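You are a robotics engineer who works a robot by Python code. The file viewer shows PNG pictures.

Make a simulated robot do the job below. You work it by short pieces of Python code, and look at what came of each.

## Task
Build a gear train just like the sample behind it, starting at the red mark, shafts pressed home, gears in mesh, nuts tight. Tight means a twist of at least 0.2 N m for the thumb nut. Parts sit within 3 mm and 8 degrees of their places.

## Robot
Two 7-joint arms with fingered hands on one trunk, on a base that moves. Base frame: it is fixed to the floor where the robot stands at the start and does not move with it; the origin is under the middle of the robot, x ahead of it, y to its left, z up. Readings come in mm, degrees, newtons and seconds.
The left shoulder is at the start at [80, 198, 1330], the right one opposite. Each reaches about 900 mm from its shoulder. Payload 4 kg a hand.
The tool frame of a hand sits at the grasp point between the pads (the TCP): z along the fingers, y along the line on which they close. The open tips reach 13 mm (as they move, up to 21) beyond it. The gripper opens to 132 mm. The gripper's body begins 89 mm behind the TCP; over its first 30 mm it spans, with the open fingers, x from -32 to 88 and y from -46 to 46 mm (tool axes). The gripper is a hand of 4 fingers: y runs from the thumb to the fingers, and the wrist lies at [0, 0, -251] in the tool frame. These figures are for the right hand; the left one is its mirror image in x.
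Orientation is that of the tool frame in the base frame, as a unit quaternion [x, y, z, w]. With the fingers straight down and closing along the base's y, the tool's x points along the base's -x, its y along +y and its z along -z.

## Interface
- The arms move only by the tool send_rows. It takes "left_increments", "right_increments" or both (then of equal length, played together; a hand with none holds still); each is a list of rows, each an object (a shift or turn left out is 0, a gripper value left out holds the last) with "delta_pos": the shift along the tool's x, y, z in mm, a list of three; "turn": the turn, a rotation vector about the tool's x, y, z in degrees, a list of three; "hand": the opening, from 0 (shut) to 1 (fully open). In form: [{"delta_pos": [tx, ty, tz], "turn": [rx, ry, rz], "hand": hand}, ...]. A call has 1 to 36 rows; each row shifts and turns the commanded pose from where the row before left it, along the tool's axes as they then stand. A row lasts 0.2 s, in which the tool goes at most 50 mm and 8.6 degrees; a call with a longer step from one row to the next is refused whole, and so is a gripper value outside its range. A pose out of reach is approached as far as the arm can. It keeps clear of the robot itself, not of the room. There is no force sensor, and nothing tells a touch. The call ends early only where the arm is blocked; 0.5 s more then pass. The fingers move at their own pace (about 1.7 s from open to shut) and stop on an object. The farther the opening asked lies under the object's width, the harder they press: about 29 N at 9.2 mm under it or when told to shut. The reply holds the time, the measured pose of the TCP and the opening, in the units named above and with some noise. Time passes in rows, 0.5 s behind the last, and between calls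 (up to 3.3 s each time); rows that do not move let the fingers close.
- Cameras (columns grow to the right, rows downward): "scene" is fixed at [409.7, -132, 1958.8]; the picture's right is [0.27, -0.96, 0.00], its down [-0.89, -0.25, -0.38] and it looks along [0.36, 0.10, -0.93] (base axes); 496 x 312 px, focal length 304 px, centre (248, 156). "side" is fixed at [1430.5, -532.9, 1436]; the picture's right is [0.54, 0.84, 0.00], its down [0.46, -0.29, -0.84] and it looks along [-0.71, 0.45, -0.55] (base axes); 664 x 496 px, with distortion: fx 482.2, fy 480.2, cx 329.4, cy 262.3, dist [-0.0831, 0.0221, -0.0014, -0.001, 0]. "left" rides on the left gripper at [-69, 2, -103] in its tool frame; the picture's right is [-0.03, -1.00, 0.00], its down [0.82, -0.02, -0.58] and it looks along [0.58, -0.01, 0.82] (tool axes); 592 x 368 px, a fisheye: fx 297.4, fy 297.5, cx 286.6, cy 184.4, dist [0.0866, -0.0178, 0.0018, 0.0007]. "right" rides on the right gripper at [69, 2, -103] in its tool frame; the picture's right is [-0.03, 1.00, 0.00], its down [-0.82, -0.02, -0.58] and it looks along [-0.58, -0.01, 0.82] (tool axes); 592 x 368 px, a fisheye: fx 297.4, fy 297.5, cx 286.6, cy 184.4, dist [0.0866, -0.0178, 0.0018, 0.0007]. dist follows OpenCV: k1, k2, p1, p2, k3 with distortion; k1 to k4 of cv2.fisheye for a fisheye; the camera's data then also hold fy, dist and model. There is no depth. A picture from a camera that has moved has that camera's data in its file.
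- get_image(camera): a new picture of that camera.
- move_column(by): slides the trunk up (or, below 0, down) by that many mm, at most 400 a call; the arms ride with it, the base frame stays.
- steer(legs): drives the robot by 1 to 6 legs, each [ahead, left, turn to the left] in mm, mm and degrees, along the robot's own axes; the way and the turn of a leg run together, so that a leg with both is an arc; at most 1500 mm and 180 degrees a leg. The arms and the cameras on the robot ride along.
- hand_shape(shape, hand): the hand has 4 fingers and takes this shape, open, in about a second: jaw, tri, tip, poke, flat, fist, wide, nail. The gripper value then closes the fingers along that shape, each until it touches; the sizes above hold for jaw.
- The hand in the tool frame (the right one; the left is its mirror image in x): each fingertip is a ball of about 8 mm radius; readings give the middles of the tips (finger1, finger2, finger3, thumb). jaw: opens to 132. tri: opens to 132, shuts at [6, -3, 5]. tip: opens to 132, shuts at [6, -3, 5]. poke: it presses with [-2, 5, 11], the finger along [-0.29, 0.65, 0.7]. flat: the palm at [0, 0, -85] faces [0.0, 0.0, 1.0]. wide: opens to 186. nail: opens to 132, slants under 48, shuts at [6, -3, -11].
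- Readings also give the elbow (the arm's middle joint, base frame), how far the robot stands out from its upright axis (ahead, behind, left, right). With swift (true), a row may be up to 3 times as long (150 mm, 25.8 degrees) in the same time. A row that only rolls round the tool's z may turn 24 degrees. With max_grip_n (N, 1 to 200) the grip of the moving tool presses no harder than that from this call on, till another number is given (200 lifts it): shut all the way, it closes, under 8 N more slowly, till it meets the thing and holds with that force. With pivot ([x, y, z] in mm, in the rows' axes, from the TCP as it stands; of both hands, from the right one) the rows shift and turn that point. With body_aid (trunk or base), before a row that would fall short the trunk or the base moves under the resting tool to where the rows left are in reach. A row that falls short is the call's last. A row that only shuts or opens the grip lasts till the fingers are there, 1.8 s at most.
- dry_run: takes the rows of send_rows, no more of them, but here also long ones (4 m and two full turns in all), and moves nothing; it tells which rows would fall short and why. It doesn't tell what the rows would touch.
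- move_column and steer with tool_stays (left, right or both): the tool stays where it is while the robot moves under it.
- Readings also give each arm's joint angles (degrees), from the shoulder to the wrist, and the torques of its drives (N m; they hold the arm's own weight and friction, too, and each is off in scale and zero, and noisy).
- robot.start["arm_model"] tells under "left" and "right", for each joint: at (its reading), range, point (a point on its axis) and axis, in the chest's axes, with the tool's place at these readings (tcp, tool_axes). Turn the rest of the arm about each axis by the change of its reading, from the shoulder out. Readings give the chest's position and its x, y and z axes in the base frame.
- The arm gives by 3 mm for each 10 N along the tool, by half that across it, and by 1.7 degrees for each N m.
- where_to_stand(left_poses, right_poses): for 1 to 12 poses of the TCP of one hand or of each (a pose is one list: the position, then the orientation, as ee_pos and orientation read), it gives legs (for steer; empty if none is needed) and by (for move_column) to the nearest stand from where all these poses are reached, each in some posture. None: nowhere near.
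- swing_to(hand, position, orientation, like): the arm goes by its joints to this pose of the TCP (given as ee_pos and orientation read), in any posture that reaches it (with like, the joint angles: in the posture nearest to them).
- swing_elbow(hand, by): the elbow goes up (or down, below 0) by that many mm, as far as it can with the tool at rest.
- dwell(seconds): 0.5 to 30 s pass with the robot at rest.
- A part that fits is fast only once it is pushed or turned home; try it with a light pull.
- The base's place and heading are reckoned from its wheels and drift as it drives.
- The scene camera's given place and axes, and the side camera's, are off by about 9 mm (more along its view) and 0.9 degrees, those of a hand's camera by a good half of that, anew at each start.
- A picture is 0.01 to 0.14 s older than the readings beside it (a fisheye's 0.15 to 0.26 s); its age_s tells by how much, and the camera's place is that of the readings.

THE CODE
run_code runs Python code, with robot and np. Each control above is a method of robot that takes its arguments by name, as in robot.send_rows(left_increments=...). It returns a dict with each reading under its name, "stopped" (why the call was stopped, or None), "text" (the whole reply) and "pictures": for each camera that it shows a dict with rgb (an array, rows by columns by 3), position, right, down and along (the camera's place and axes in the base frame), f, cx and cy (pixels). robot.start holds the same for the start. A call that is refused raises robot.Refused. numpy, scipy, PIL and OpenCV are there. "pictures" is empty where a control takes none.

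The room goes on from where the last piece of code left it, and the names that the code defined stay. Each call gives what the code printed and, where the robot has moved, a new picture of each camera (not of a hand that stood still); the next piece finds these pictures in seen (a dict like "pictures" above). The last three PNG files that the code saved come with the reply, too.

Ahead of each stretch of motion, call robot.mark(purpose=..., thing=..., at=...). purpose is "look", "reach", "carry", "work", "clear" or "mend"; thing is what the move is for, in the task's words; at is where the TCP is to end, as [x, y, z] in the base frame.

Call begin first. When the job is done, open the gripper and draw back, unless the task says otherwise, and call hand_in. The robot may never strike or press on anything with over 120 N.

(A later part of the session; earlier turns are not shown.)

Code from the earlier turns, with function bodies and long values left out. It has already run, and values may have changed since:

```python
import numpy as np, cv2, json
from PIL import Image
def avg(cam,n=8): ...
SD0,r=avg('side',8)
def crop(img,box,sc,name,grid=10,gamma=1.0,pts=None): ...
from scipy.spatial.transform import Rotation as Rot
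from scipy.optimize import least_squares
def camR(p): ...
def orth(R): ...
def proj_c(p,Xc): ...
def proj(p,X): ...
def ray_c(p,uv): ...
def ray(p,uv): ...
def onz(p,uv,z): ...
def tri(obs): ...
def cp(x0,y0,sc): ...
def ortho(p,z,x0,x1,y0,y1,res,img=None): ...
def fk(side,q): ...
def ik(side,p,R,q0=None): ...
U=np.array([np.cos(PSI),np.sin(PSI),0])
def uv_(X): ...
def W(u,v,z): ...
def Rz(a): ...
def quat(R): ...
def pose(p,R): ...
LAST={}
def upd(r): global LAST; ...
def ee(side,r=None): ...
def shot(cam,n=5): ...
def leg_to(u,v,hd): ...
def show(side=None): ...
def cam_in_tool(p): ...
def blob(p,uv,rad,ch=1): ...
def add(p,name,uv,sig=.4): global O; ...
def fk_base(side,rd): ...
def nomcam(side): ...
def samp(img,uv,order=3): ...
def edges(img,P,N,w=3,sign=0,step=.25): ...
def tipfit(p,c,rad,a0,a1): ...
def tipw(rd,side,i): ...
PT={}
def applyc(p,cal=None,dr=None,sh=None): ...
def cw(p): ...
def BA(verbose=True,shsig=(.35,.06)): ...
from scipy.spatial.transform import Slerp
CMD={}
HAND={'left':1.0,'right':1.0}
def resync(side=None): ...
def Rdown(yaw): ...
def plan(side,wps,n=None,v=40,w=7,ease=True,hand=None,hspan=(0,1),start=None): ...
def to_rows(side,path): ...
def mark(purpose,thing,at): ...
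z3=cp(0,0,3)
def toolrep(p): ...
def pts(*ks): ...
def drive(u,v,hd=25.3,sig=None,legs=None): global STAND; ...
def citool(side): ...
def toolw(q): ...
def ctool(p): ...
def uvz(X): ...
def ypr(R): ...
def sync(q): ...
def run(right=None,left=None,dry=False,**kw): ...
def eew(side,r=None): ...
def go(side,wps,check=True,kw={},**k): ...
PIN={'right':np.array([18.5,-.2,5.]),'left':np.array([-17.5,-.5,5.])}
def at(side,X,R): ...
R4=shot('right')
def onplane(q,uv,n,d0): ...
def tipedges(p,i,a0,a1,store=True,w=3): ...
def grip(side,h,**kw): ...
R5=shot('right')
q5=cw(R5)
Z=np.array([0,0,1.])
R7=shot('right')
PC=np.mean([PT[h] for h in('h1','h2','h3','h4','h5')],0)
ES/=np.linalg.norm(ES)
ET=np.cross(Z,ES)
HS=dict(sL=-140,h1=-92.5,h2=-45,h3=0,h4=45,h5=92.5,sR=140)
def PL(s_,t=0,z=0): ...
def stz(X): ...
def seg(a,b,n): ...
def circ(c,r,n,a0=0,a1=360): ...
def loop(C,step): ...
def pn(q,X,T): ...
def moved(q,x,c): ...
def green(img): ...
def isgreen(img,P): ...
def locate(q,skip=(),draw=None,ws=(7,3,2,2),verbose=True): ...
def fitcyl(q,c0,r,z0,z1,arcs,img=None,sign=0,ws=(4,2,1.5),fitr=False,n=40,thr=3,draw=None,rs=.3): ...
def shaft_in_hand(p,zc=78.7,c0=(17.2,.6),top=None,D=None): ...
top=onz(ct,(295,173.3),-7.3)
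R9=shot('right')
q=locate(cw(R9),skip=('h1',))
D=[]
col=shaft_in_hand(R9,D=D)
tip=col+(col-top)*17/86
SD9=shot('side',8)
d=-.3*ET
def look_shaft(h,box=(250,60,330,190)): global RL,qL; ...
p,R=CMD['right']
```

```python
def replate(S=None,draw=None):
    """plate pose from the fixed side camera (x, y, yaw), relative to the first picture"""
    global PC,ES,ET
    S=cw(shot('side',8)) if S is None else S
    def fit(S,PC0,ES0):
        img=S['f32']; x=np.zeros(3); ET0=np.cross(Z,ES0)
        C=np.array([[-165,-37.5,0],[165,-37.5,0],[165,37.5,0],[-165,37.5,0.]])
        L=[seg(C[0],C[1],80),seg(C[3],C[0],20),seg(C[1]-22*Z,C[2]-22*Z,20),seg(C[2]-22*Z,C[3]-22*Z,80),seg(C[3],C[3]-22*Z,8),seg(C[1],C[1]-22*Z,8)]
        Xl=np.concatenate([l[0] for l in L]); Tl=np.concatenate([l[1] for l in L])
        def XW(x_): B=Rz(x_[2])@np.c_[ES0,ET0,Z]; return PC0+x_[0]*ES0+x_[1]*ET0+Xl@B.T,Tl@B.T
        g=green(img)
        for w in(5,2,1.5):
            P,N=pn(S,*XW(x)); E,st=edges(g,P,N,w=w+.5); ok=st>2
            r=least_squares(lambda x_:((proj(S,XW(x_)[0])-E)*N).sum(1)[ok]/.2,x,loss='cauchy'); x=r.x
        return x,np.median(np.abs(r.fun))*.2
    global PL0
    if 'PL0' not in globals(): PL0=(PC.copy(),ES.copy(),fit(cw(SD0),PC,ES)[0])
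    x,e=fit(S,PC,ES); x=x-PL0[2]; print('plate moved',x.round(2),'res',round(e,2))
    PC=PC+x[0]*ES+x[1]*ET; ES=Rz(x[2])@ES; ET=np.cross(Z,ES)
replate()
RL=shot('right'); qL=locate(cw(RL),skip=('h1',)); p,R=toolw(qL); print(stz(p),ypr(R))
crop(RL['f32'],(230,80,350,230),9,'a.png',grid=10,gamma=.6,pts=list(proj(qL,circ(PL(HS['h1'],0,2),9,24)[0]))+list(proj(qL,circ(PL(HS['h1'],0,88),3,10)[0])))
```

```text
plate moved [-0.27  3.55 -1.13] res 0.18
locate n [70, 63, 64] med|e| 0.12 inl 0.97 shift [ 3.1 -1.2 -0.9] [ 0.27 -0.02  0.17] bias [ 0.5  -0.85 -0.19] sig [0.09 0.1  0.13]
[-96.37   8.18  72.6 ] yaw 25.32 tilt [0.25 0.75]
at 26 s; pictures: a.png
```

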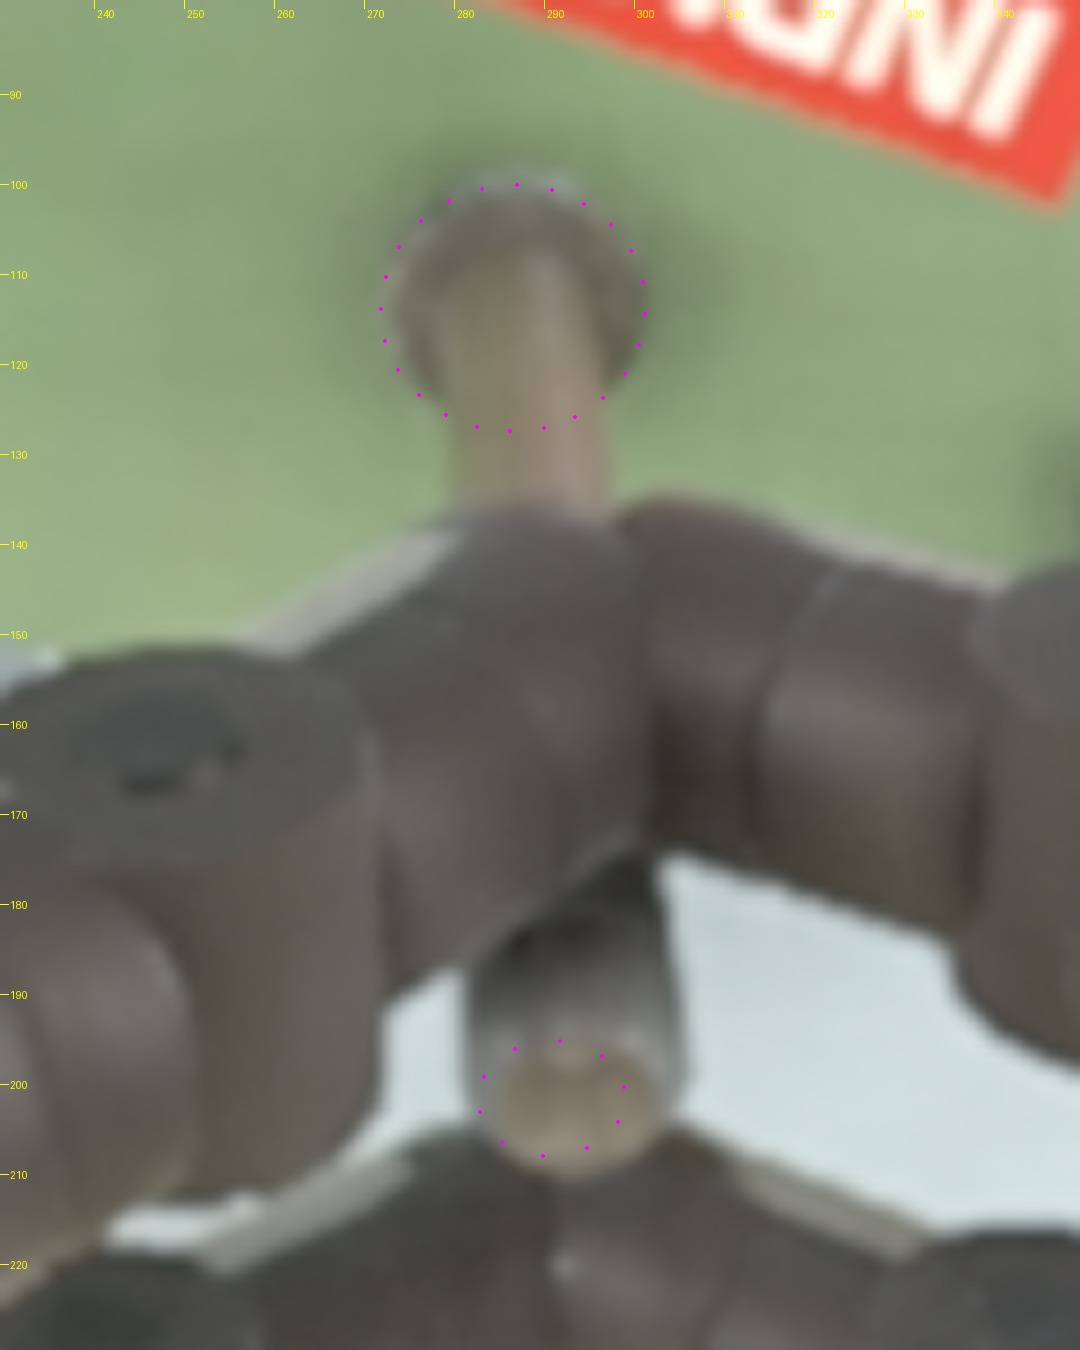

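```python
q7=cw(R7); p7,R7t=toolw(q7); print('rack hole in tool at R7',(R7t.T@(onz(q7,(290.5,76.5),881.2)-p7)).round(1))
CMD['right']=(p,R); Rg=Rdown(25.3)
top1=PL(HS['h1'],0,88.3); PRESS=np.array([18.2,.3,11.3])
over=top1+4*Z-Rg@PRESS
mark('mend','first shaft',top1-Rg@PRESS)
pa=[(p-2*U+3*Z,R,None),(p-2*U+14*Z,R,None),(np.r_[(p-1*U)[:2],over[2]-3],Rg,None),(np.r_[(.4*p+.6*over)[:2],over[2]],Rg,None),(over,Rg,None),(over,Rg,None)]
run(right=pa)
look_shaft('h1',(240,60,340,190))
```

```text
rack hole in tool at R7 [ 17.5   2.  130.4]
right t 27.4 cmd [ 606.  -260.1  985.5] ee-cmd [ 2.   1.2 -2.3] yaw 24.97 tilt [-0.08 -0.33] w 0.1 chest 1398.2 stop None tq [0.1, 4.65, 10.65, 5.77]
locate n [80, 64, 64] med|e| 0.1 inl 1.0 shift [ 1.9 -1.  -0. ] [ 0.38 -0.    0.18] bias [ 0.43 -0.72 -0.18] sig [0.1  0.16 0.16]
tool [-99.21  18.4  102.4 ] cmd [-98.93  17.03 103.6 ] yaw 25.30 tilt [ 0.14 -0.15] [[17.8, 4.0, 1.5], [-18.4, 4.8, 4.9], [-18.1, -5.1, 5.2], [18.0, -2.4, 2.3]]
at 27 s; pictures: scene, right, side, a.png
```

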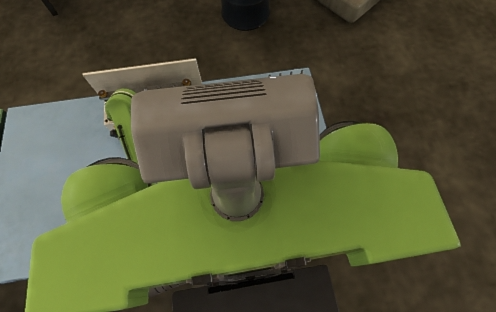

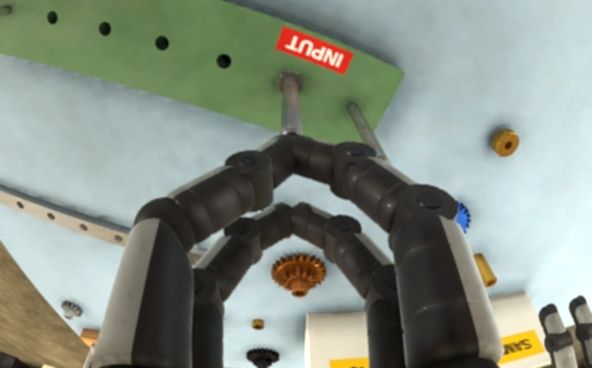

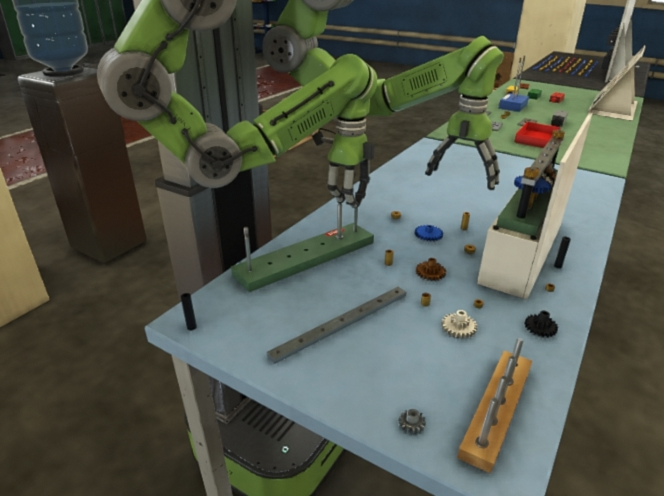

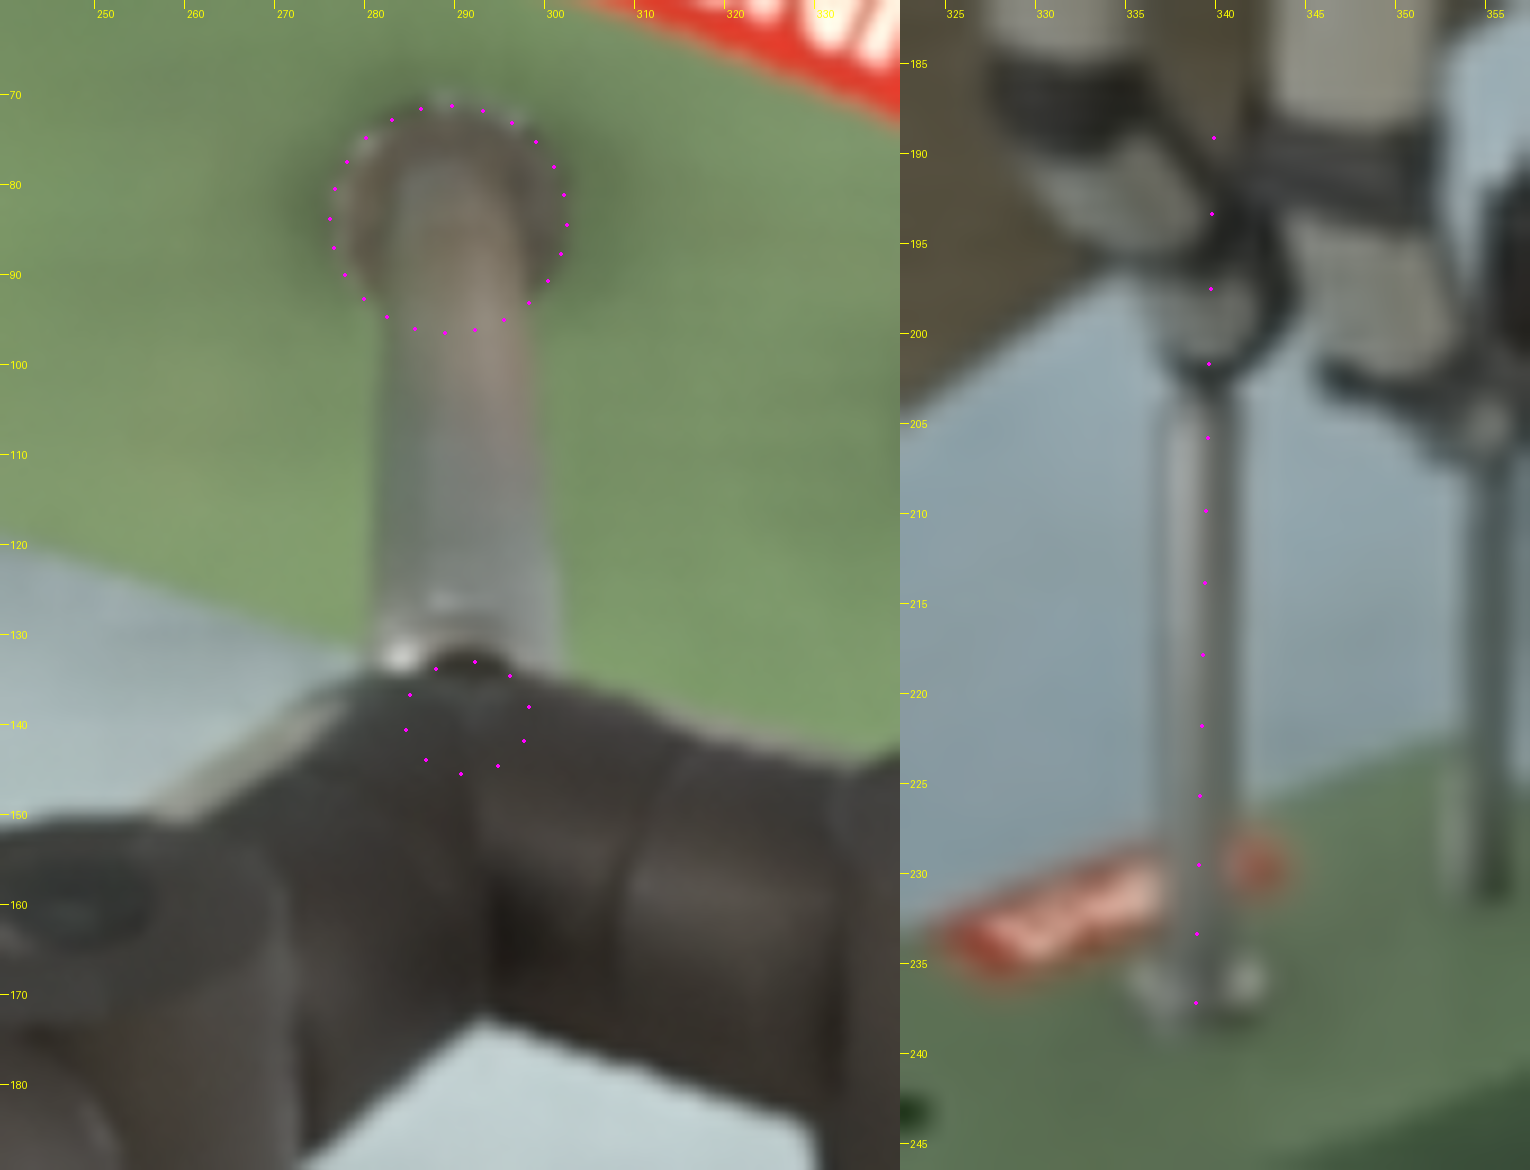

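```python
SA=shot('side',8); RA=RL; qA=qL
p,R=toolw(qL); CMD['right']=(p,R); PRESS=np.array([18.2,.6,9.9]); c=top1-R@PRESS
mark('work','first shaft',c-11*Z)
run(right=[(c+1*Z,R,None),(c-3*Z,R,None),(c-7*Z,R,None),(c-11*Z,R,None),(c-11*Z,R,None),(c-11*Z,R,None)])
look_shaft('h1',(240,60,340,190)); print(LAST['right_joint torques'])
```

```text
right t 28.8 cmd [ 606.  -260.4  969.1] ee-cmd [1.1 1.7 9.8] yaw 25.22 tilt [-0.34  0.08] w 0.1 chest 1401.9 stop None tq [0.06, -1.98, 0.94, -1.44]
locate n [80, 68, 64] med|e| 0.12 inl 0.99 shift [ 2.6 -2.1 -0.1] [ 0.31 -0.01  0.23] bias [ 0.43 -0.71 -0.19] sig [0.1  0.14 0.15]
tool [-99.88  18.77  98.37] cmd [-98.66  17.11  87.24] yaw 25.50 tilt [-0.22  0.38] [[17.8, 4.0, 1.5], [-18.2, 5.4, 6.0], [-17.7, -5.4, 5.7], [17.9, -4.4, 3.1]]
[0.06, -1.98, 0.94, -1.44, 0.33, 0.06, 0.05]
at 29 s; pictures: scene, right, side, a.png
```

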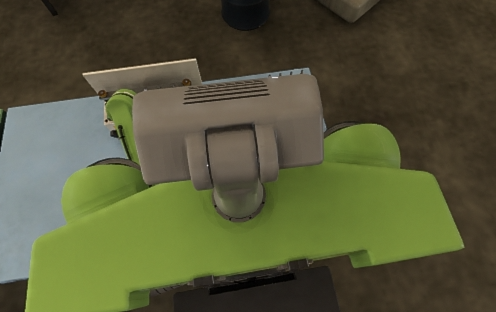

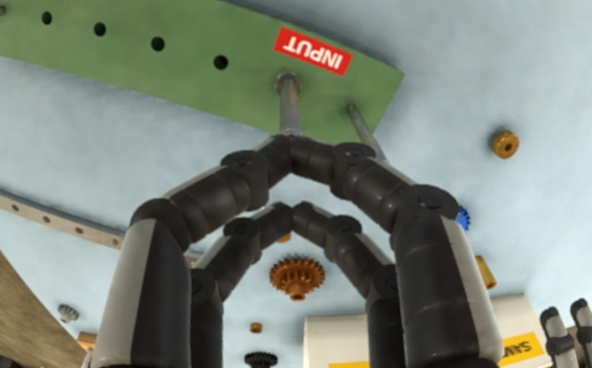

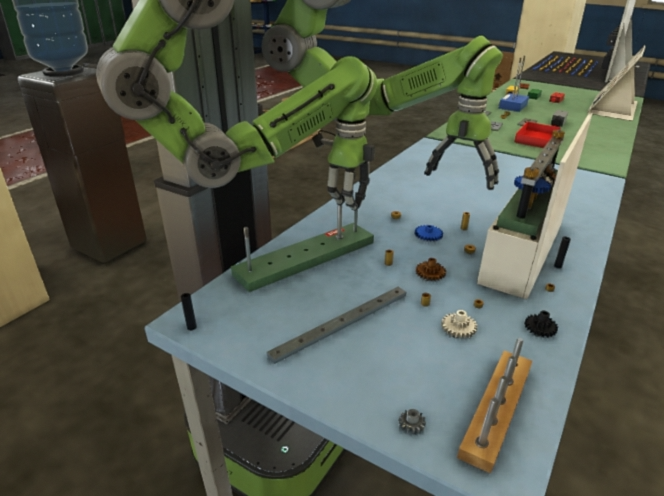

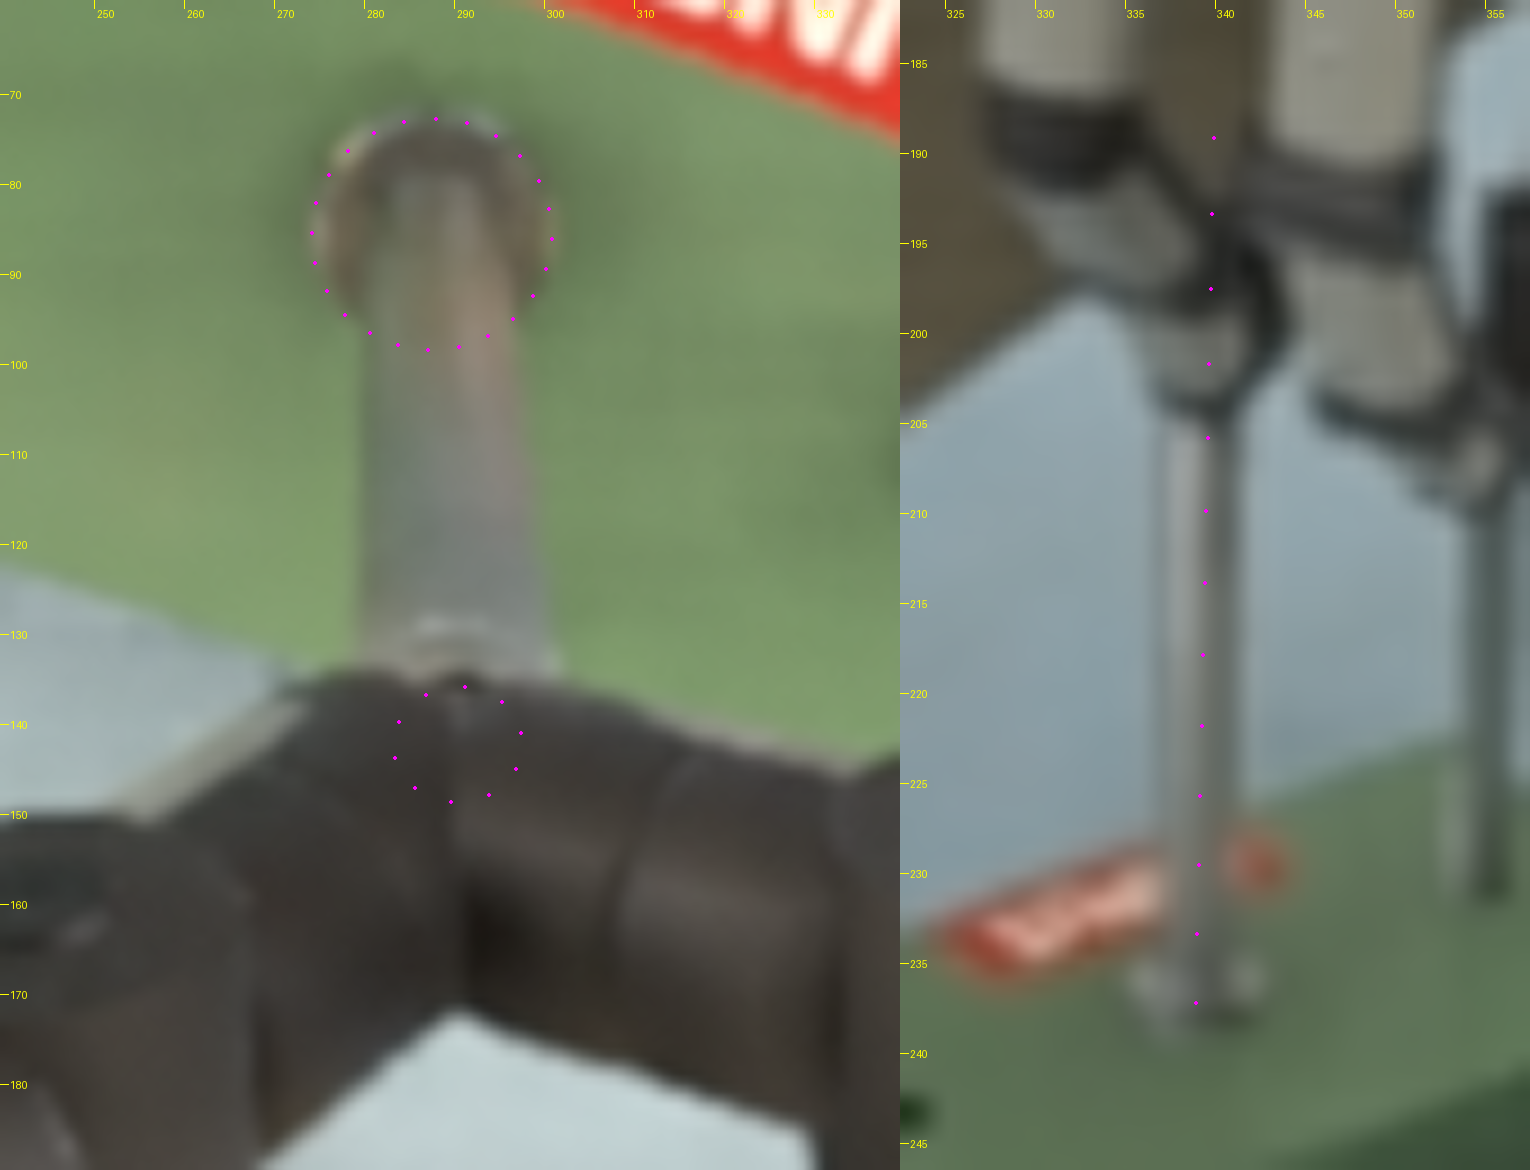

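```python
p,R=CMD['right']; g=PL(HS['h1'],0,79)-R@PIN['right']; g[:2]+=-.8*ET[:2]
mark('work','first shaft (light pull)',g+6*Z)
h=19/132
run(right=[(p+8*Z,R,None),(p+14*Z,R,None),(p+14*Z,R,h),(.5*(p+14*Z+g),R,None),(g,R,None),(g,R,None)])
look_shaft('h1',(240,60,340,190))
```

```text
right t 31.2 cmd [ 605.2 -259.8  965.9] ee-cmd [ 1.4  1.1 -1.7] yaw 24.97 tilt [ 0.01 -0.47] w 19.3 chest 1400.2 stop None tq [0.57, 4.5, 10.26, 5.87]
locate n [78, 65, 64] med|e| 0.12 inl 0.95 shift [ 1.  -1.5 -0.4] [ 0.35 -0.01  0.22] bias [ 0.51 -0.81 -0.2 ] sig [0.08 0.12 0.14]
tool [-99.49  17.43  84.07] cmd [-98.93  16.21  84.04] yaw 25.34 tilt [ 0.3  -0.12] [[18.0, 17.0, 4.6], [-18.1, 17.0, 5.3], [-18.1, -17.3, 5.3], [18.2, -16.9, 4.4]]
at 31 s; pictures: scene, right, side, a.png
```

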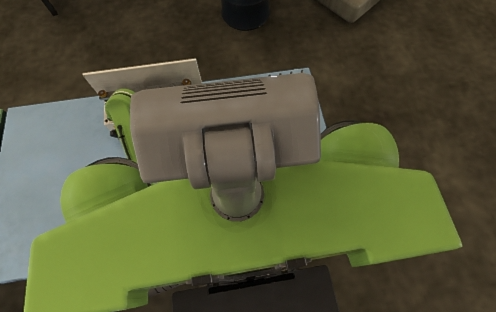

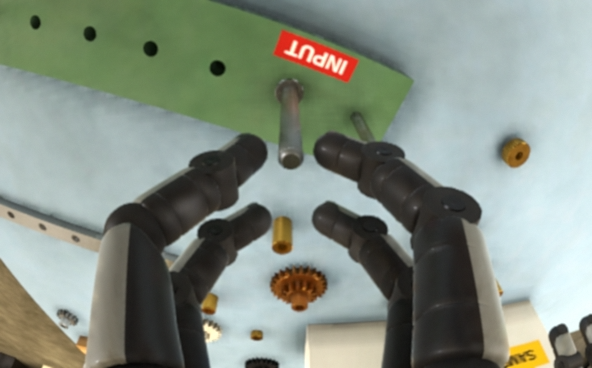

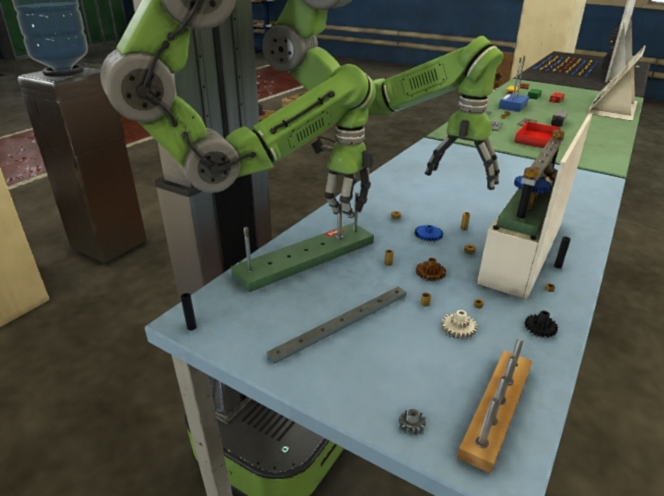

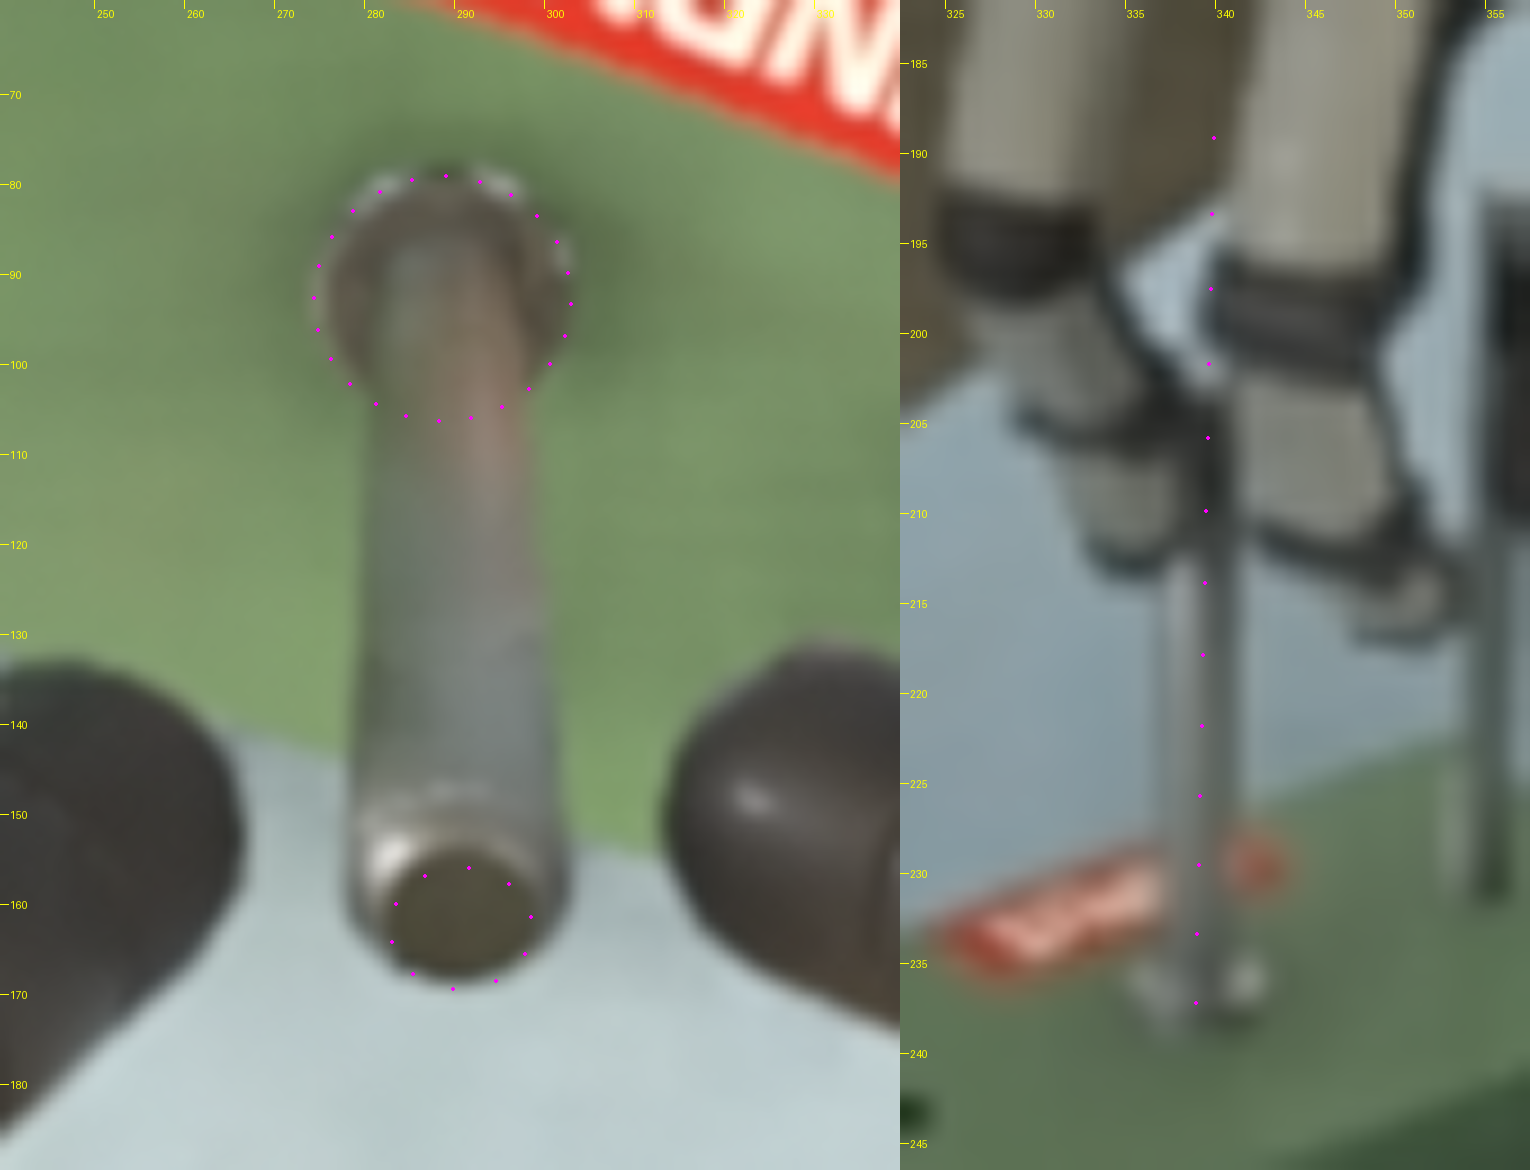

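```python
p,R=CMD['right']; p=p-.4*ET
run(right=[(p,R,0.0),(p,R,None),(p,R,None),(p+2*Z,R,None),(p+4*Z,R,None),(p+6*Z,R,None),(p+6*Z,R,None)],max_grip_n=3)
look_shaft('h1',(240,60,340,190)); print(LAST['right_joint torques'])
```

```text
right t 33.2 cmd [ 604.9 -259.7  971.9] ee-cmd [ 0.3  1.5 -1.9] yaw 24.97 tilt [ 0.15 -0.39] w 3.1 chest 1400.2 stop None tq [0.87, 4.57, 11.02, 6.86]
locate n [88, 63, 64] med|e| 0.12 inl 0.96 shift [ 1.9  0.  -0.6] [ 0.43 -0.01  0.26] bias [ 0.45 -0.81 -0.19] sig [0.09 0.12 0.15]
tool [-99.35  17.07  88.3 ] cmd [-98.93  15.81  90.04] yaw 25.33 tilt [ 0.27 -0.12] [[17.4, 11.0, 5.7], [-18.9, 7.2, 5.7], [-18.1, -7.1, 5.3], [18.4, -11.5, 4.7]]
[0.87, 4.57, 11.02, 6.86, -0.03, 0.28, -0.03]
at 33 s; pictures: scene, right, side, a.png
```

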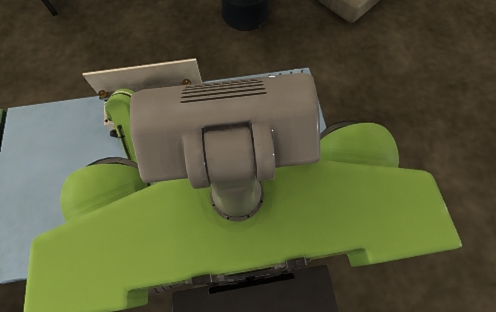

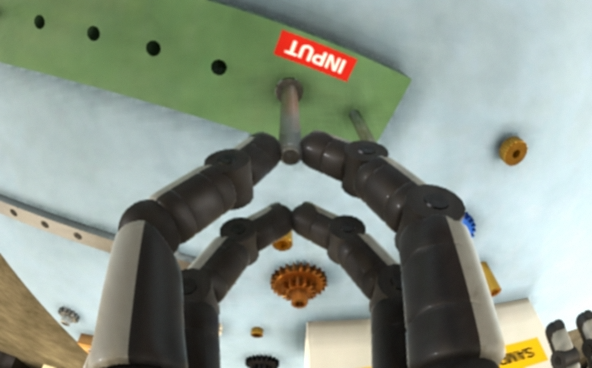

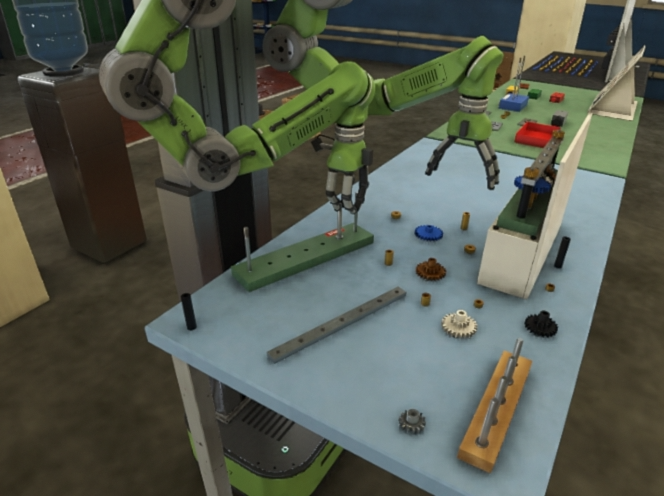

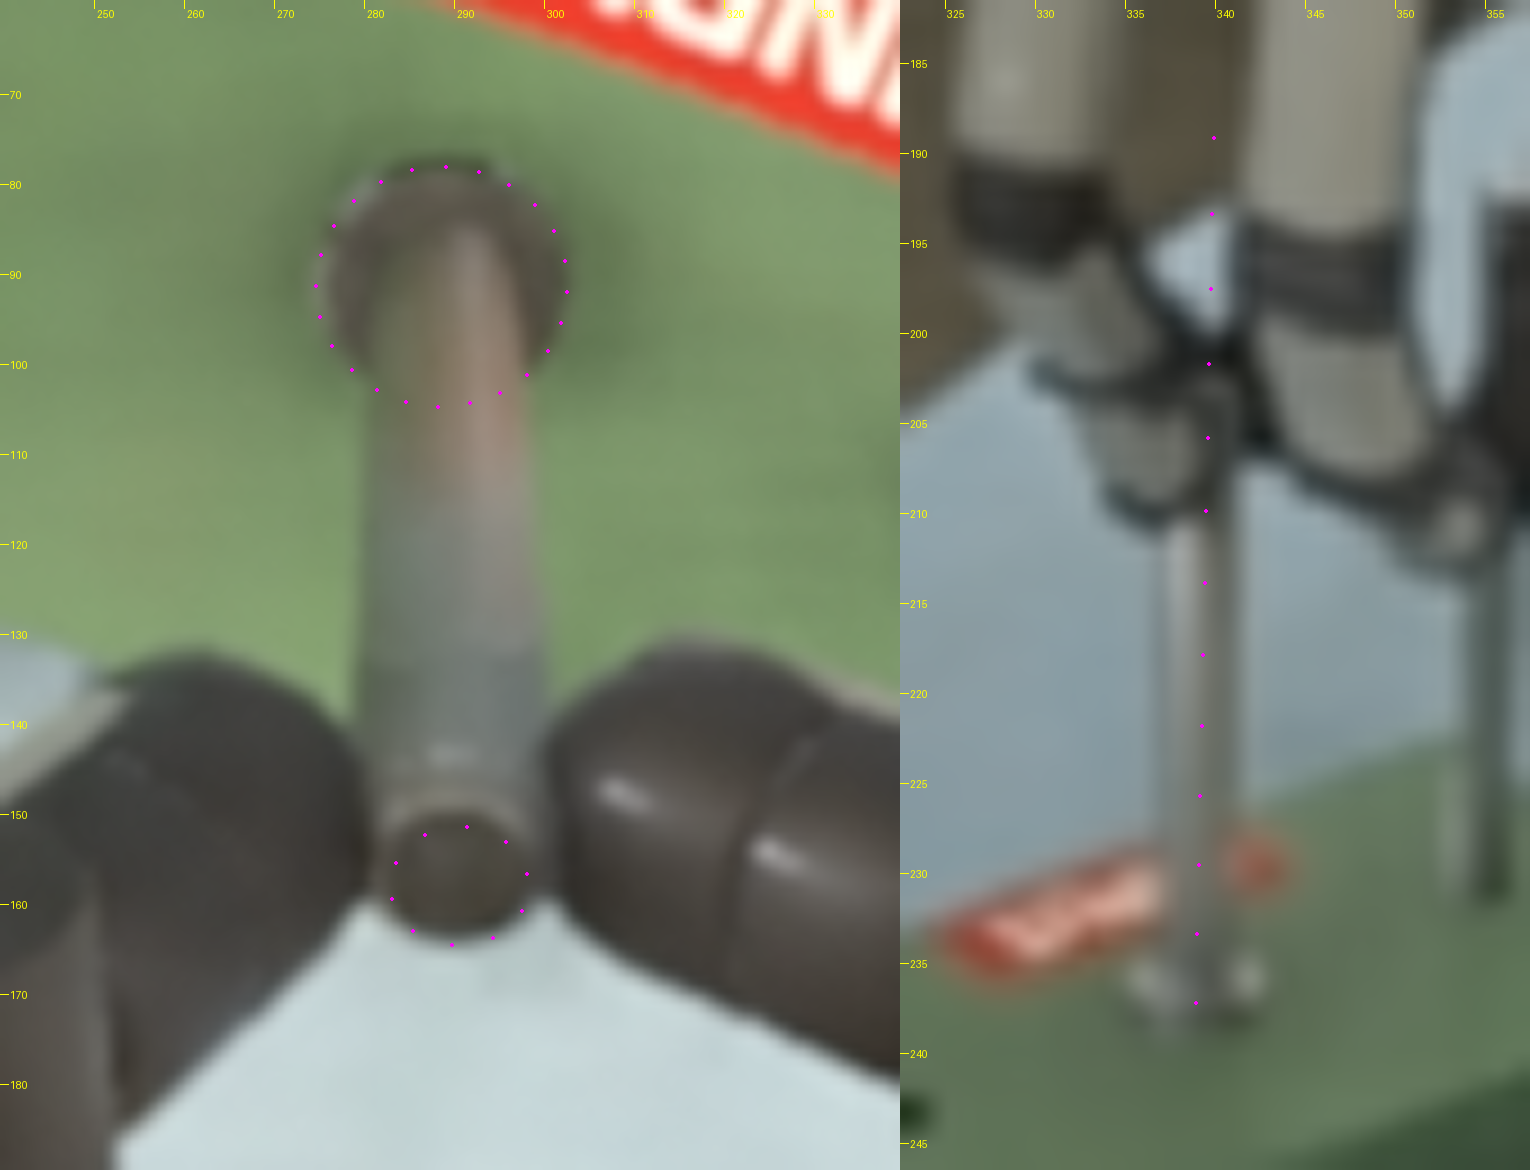

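```python
FREE=['h2','h3','h4','h5']
p,R=toolw(qL); CMD['right']=(CMD['right'][0],R)
def reach_shaft(name,lbl):
    p,R=CMD['right']; X=PT[name]; hv=at('right',np.r_[X[:2],984],Rg)+1.5*U
    mark('clear','shaft',np.r_[p[:2],1005])
    up=np.r_[p[:2],1003]; mid=.5*(up+hv); mid[2]=1003
    pa=[(p,R,20/132)] if HAND['right']<.1 and p[2]<978 else []
    pa+=plan('right',[(up+4*U,Rg),(mid,Rg),(np.r_[(hv-25*U)[:2],997],Rg),(hv,Rg)],v=42,hand=20/132,hspan=(0,.01) if pa else (.1,.5)); pa.append(pa[-1])
    t=run(pa,dry=True); assert t.startswith('every'),t
    mark('reach',lbl,hv-25*Z); run(pa,max_grip_n=12)
reach_shaft('sh2','second shaft')
# rack model from the earlier views
q5=cw(R5); q7=cw(R7); c7=cp(200,20,7); c5=cp(150,20,5)
print([uvz(onz(q5,c5(*c),881.2)) for c in[(903,185),(884,541)]],[uvz(onz(cw(R4),z3(*c),881.2)) for c in[(966,152),(960,341),(144,239)]], uvz(onz(q7,(290.5,76.5),881.2)))
```

```text
Traceback (most recent call last):
  File "code36", line 12, in <module>
    reach_shaft('sh2','second shaft')
    ~~~~~~~~~~~^^^^^^^^^^^^^^^^^^^^^^
  File "code36", line 11, in reach_shaft
    mark('reach',lbl,hv-25*Z); run(pa,max_grip_n=12)
                               ~~~^^^^^^^^^^^^^^^^^^
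  File "code19", line 20, in run
    r=upd(robot.send_rows(**args,**kw))
          ~~~~~~~~~~~~~~~^^^^^^^^^^^^^
Refused: row 7 steps farther than a row can; nothing moved
at 33 s; pictures: scene, side
```

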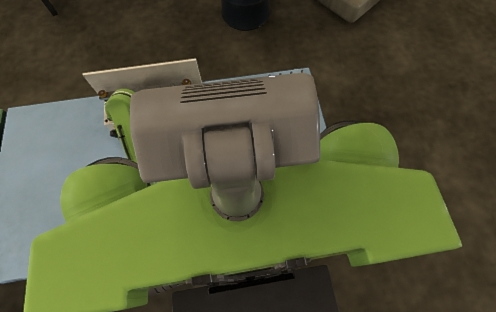

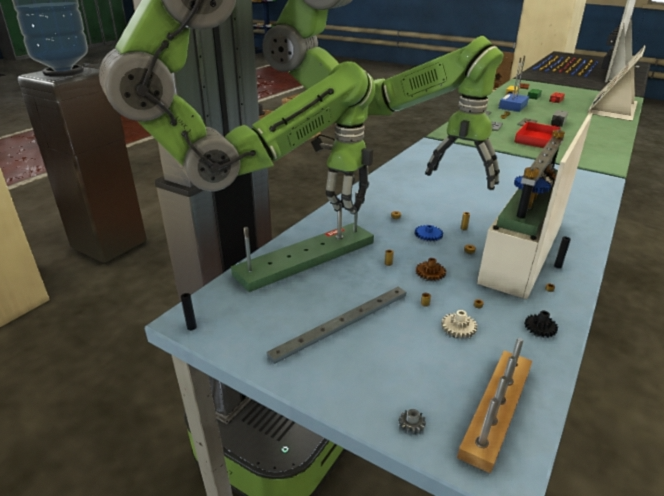

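```python
def plan(side,wps,v=44,w=8,acc=16,rad=25,hand=None,hspan=(0,1),start=None,v0=6,v1=6,n=None):
    """polyline with rounded corners; wps: (p,R) or (p,R,vmax for the leg to it)"""
    p0,R0_=CMD[side] if start is None else start; Ps=[np.array(p0,float)]; Rs=[R0_]; Vs=[]
    for wp in wps: Ps.append(np.array(wp[0],float)); Rs.append(Rs[-1] if wp[1] is None else wp[1]); Vs.append(wp[2] if len(wp)>2 else v)
    Ps=np.array(Ps); rr=Rot.from_matrix(np.array(Rs)); m=len(Ps)-1
    Ln=np.linalg.norm(np.diff(Ps,axis=0),axis=1); tt=np.linspace(0,m,400*m+1)
    P=np.stack([np.interp(tt,np.arange(m+1),Ps[:,k]) for k in range(3)],1)
    for i in range(1,m):
        if min(Ln[i-1],Ln[i])<1e-6: continue
        a=min(rad/Ln[i-1],.45); b_=min(rad/Ln[i],.45); A=Ps[i]+a*(Ps[i-1]-Ps[i]); B=Ps[i]+b_*(Ps[i+1]-Ps[i])
        k=(tt>i-a)&(tt<i+b_); s_=np.interp(tt[k],[i-a,i,i+b_],[0,.5,1])[:,None]; P[k]=(1-s_)**2*A+2*s_*(1-s_)*Ps[i]+s_**2*B
    sl=Slerp(np.arange(m+1),rr); An=np.degrees((rr[:-1].inv()*rr[1:]).magnitude()); leg=np.minimum(tt[:-1].astype(int),m-1)
    ds=np.maximum(np.maximum(np.linalg.norm(np.diff(P,axis=0),axis=1),An[leg]/400*v/w),1e-6); S=np.r_[0,np.cumsum(ds)]
    vm=np.array(Vs,float)[leg]; vm[0]=min(vm[0],v0); vm[-1]=min(vm[-1],v1)
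    for i in range(1,len(vm)): vm[i]=min(vm[i],np.sqrt(vm[i-1]**2+2*acc*ds[i]))
    for i in range(len(vm)-2,-1,-1): vm[i]=min(vm[i],np.sqrt(vm[i+1]**2+2*acc*ds[i]))
    T=np.r_[0,np.cumsum(ds/vm)]; n=max(int(np.ceil(T[-1]-1e-6)),n or 1); ts=np.interp(np.arange(1,n+1)/n*T[-1],T,tt)
    PP=np.stack([np.interp(ts,tt,P[:,k]) for k in range(3)],1); RR=sl(np.clip(ts,0,m)).as_matrix(); h0=HAND[side]; out=[]
    for i in range(n):
        h=None if hand is None else h0+(hand-h0)*np.clip(((i+1)/n-hspan[0])/max(hspan[1]-hspan[0],1e-6),0,1)
        out.append((PP[i],RR[i],h))
    return out
def hold(pa,n=1,h=None): return pa+[(pa[-1][0],pa[-1][1],h)]*n
def crun(side,pa,**kw):
    t=run(dry=True,**{side:pa}); assert t.startswith('every'),t
    return run(**{side:pa},**kw)
def reach_shaft(name,lbl,release=True):
    p,R=CMD['right']; X=PT[name]; hv=at('right',np.r_[X[:2],984],Rg)+1.5*U
    up=np.r_[p[:2],1005]
    pa=[(p,R,20/132)] if release else []
    pa+=plan('right',[(up,Rg),(np.r_[(hv-40*U)[:2],1005],Rg),(hv,Rg)],rad=15,hand=20/132,hspan=(0,.01) if release else (.3,.6))
    mark('reach',lbl,hv-25*Z); crun('right',hold(pa),max_grip_n=12)
reach_shaft('sh2','second shaft')
q5=cw(R5); q7=cw(R7); c7=cp(200,20,7); c5=cp(150,20,5)
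print([uvz(onz(q5,c5(*c),881.2)) for c in[(903,185),(884,541)]],[uvz(onz(cw(R4),z3(*c),881.2)) for c in[(966,152),(960,341),(144,239)]], uvz(onz(q7,(290.5,76.5),881.2)))
```

```text
right t 37.9 cmd [1054.6 -506.8  989. ] ee-cmd [-0.4 -0.1 -0.5] yaw 25.11 tilt [-0.05 -0.22] w 22.0 chest 1400.5 stop None tq [0.81, 19.16, 12.93, 6.62]
[array([1011.3, -438.2,  881.2]), array([1058.7, -438.6,  881.2])] [array([1011.6, -439. ,  881.2]), array([1059.3, -439.4,  881.2]), array([1011.5, -663.9,  881.2])] [1033.8 -460.8  881.2]
at 38 s; pictures: scene, right, side
```

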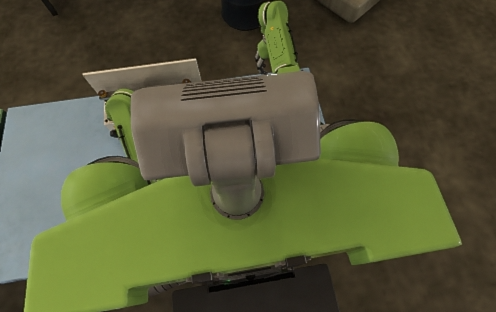

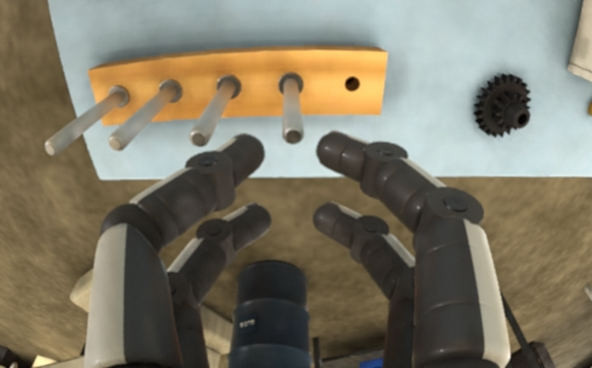

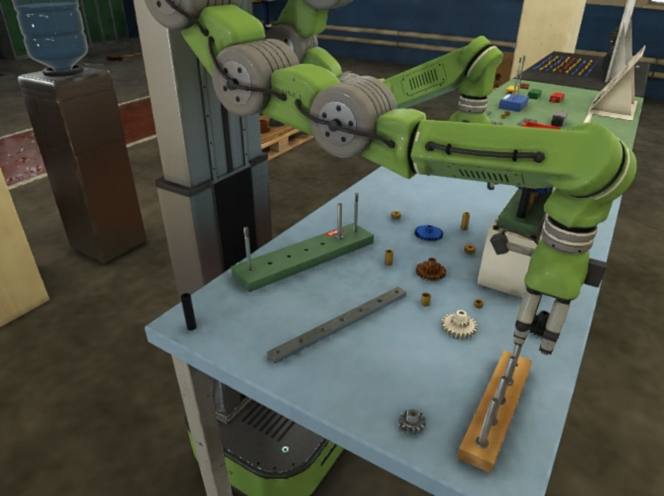

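```python
def locate_poly(q,X,T,chan,ws=(6,3,2),thr=6,skipside=True,verbose=True):
    """fit the camera to known edges; chan is high inside; loops run counter-clockwise"""
    x=np.zeros(7); c=toolw(q)[0]; H,Wd=chan.shape
    for w in ws:
        qq=moved(q,x,c); P,N=pn(qq,X,T); N*=np.sign((N*(proj(qq,X+np.cross(Z,T)*.3)-P)).sum(1))[:,None]
        ok=(P[:,0]>6)&(P[:,0]<Wd-7)&(P[:,1]>5)&(P[:,1]<H-6)
        E,st=edges(chan,P,N,w=w+.5,sign=1); ok&=st>thr
        f=lambda x_:np.r_[(((proj(moved(q,x_,c),X[ok])-E[ok])*N[ok]).sum(1)-x_[6])/.3,x_[:3]/8,x_[3:5]/.05,x_[5]/.6,x_[6]/.1]
        r=least_squares(f,x,loss='cauchy',f_scale=1 if w<4 else 4); x=r.x
    e=np.abs(r.fun[:ok.sum()])*.3
    if verbose: print('fit n',ok.sum(),'med',np.median(e).round(2),'shift',uvz(x[:3]),x[3:].round(2),'sig',np.sqrt(np.diag(np.linalg.inv(r.jac.T@r.jac)))[:3].round(2))
    return moved(q,x,c)
def orange(img): return img[:,:,0]-img[:,:,2]
RK=loop([W(1011.3,-663,881.2),W(1059.2,-663,881.2),W(1059.2,-439,881.2),W(1011.3,-439,881.2)],2.5)
def topface(q,X0,r=2.9,D=None):
    x,qu=fitcyl(q,X0,r,X0[2],X0[2],[(-180,180)],ws=(3,1.5,1.2),draw=D,n=20); return np.r_[x[:2],X0[2]],qu
def shaft_top(q,X0,D):
    # outline of the chamfer's foot (r 4.5, 1.7 under the top) on the side away from the camera, and the flat top
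    x,qu=fitcyl(q,X0,4.5,X0[2]-1.7,X0[2]-1.7,[(80,280)],ws=(4,2,1.5),draw=D,n=24); return np.r_[x[:2],X0[2]],(x[2].round(2),qu)
def rack_look(i,p=None):
    global qL,RL
    RL=shot('right') if p is None else p; qL=locate_poly(cw(RL),*RK,orange(RL['f32'])); D=[]
    X0=W(1035.2,-463-44*(i-1),968.3); X,qu=shaft_top(qL,X0,D); X2,qu2=topface(qL,X,D=D)
    xc,qc=fitcyl(qL,X0,9,881.2,883.2,[(-125,125)],img=orange(RL['f32']),sign=1,draw=D)
    pt,R=toolw(qL); print('top',uvz(X),qu,uvz(X2),qu2,'collar',uvz(np.r_[xc[:2],0]),xc[2].round(2),'tool',uvz(pt),ypr(R),'top in tool',(R.T@(X-pt)).round(2))
    crop(RL['f32'],(200,30,400,190),7,'a.png',grid=10,gamma=.8,pts=D+list(proj(qL,RK[0])))
    return X,np.r_[xc[:2],883.2]
_=rack_look(1,R4); _=rack_look(1,R5); X,Xc=rack_look(2)
```

```text
fit n 191 med 0.07 shift [0.4 1.5 3.2] [-0.01 -0.    0.07  1.46] sig [0.12 0.13 0.25]
top [1037.6 -461.7  968.3] (np.float64(5.05), (26, 0.07)) [1038.3 -461.4  968.3] (40, 0.2) collar [1037.4 -461.9    0. ] 8.91 tool [1052.8 -461.3  997.2] yaw 25.18 tilt [-0.05 -0.05] top in tool [15.22 -0.41 28.9 ]
fit n 187 med 0.06 shift [ 0.6 -0.2  1.4] [-0.01  0.    0.08 -0.21] sig [0.1  0.11 0.23]
top [1036.2 -462.5  968.3] (np.float64(4.91), (26, 0.08)) [1036.7 -462.1  968.3] (40, 0.34) collar [1036.4 -462.7    0. ] 8.85 tool [1054.  -463.3  964.3] yaw 25.76 tilt [ 0.12 -0.2 ] top in tool [17.8   1.01 -4.09]
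fit n 197 med 0.06 shift [ 1.1 -0.6  2.3] [-0.   -0.    0.03  1.48] sig [0.11 0.14 0.17]
top [1037.4 -506.4  968.3] (np.float64(4.98), (26, 0.06)) [1038.1 -506.2  968.3] (40, 0.2) collar [1037.2 -506.5    0. ] 8.93 tool [1054.4 -507.5  992.3] yaw 25.25 tilt [-0.24 -0.29] top in tool [16.86  1.23 24.08]
at 38 s; pictures: a.png
```

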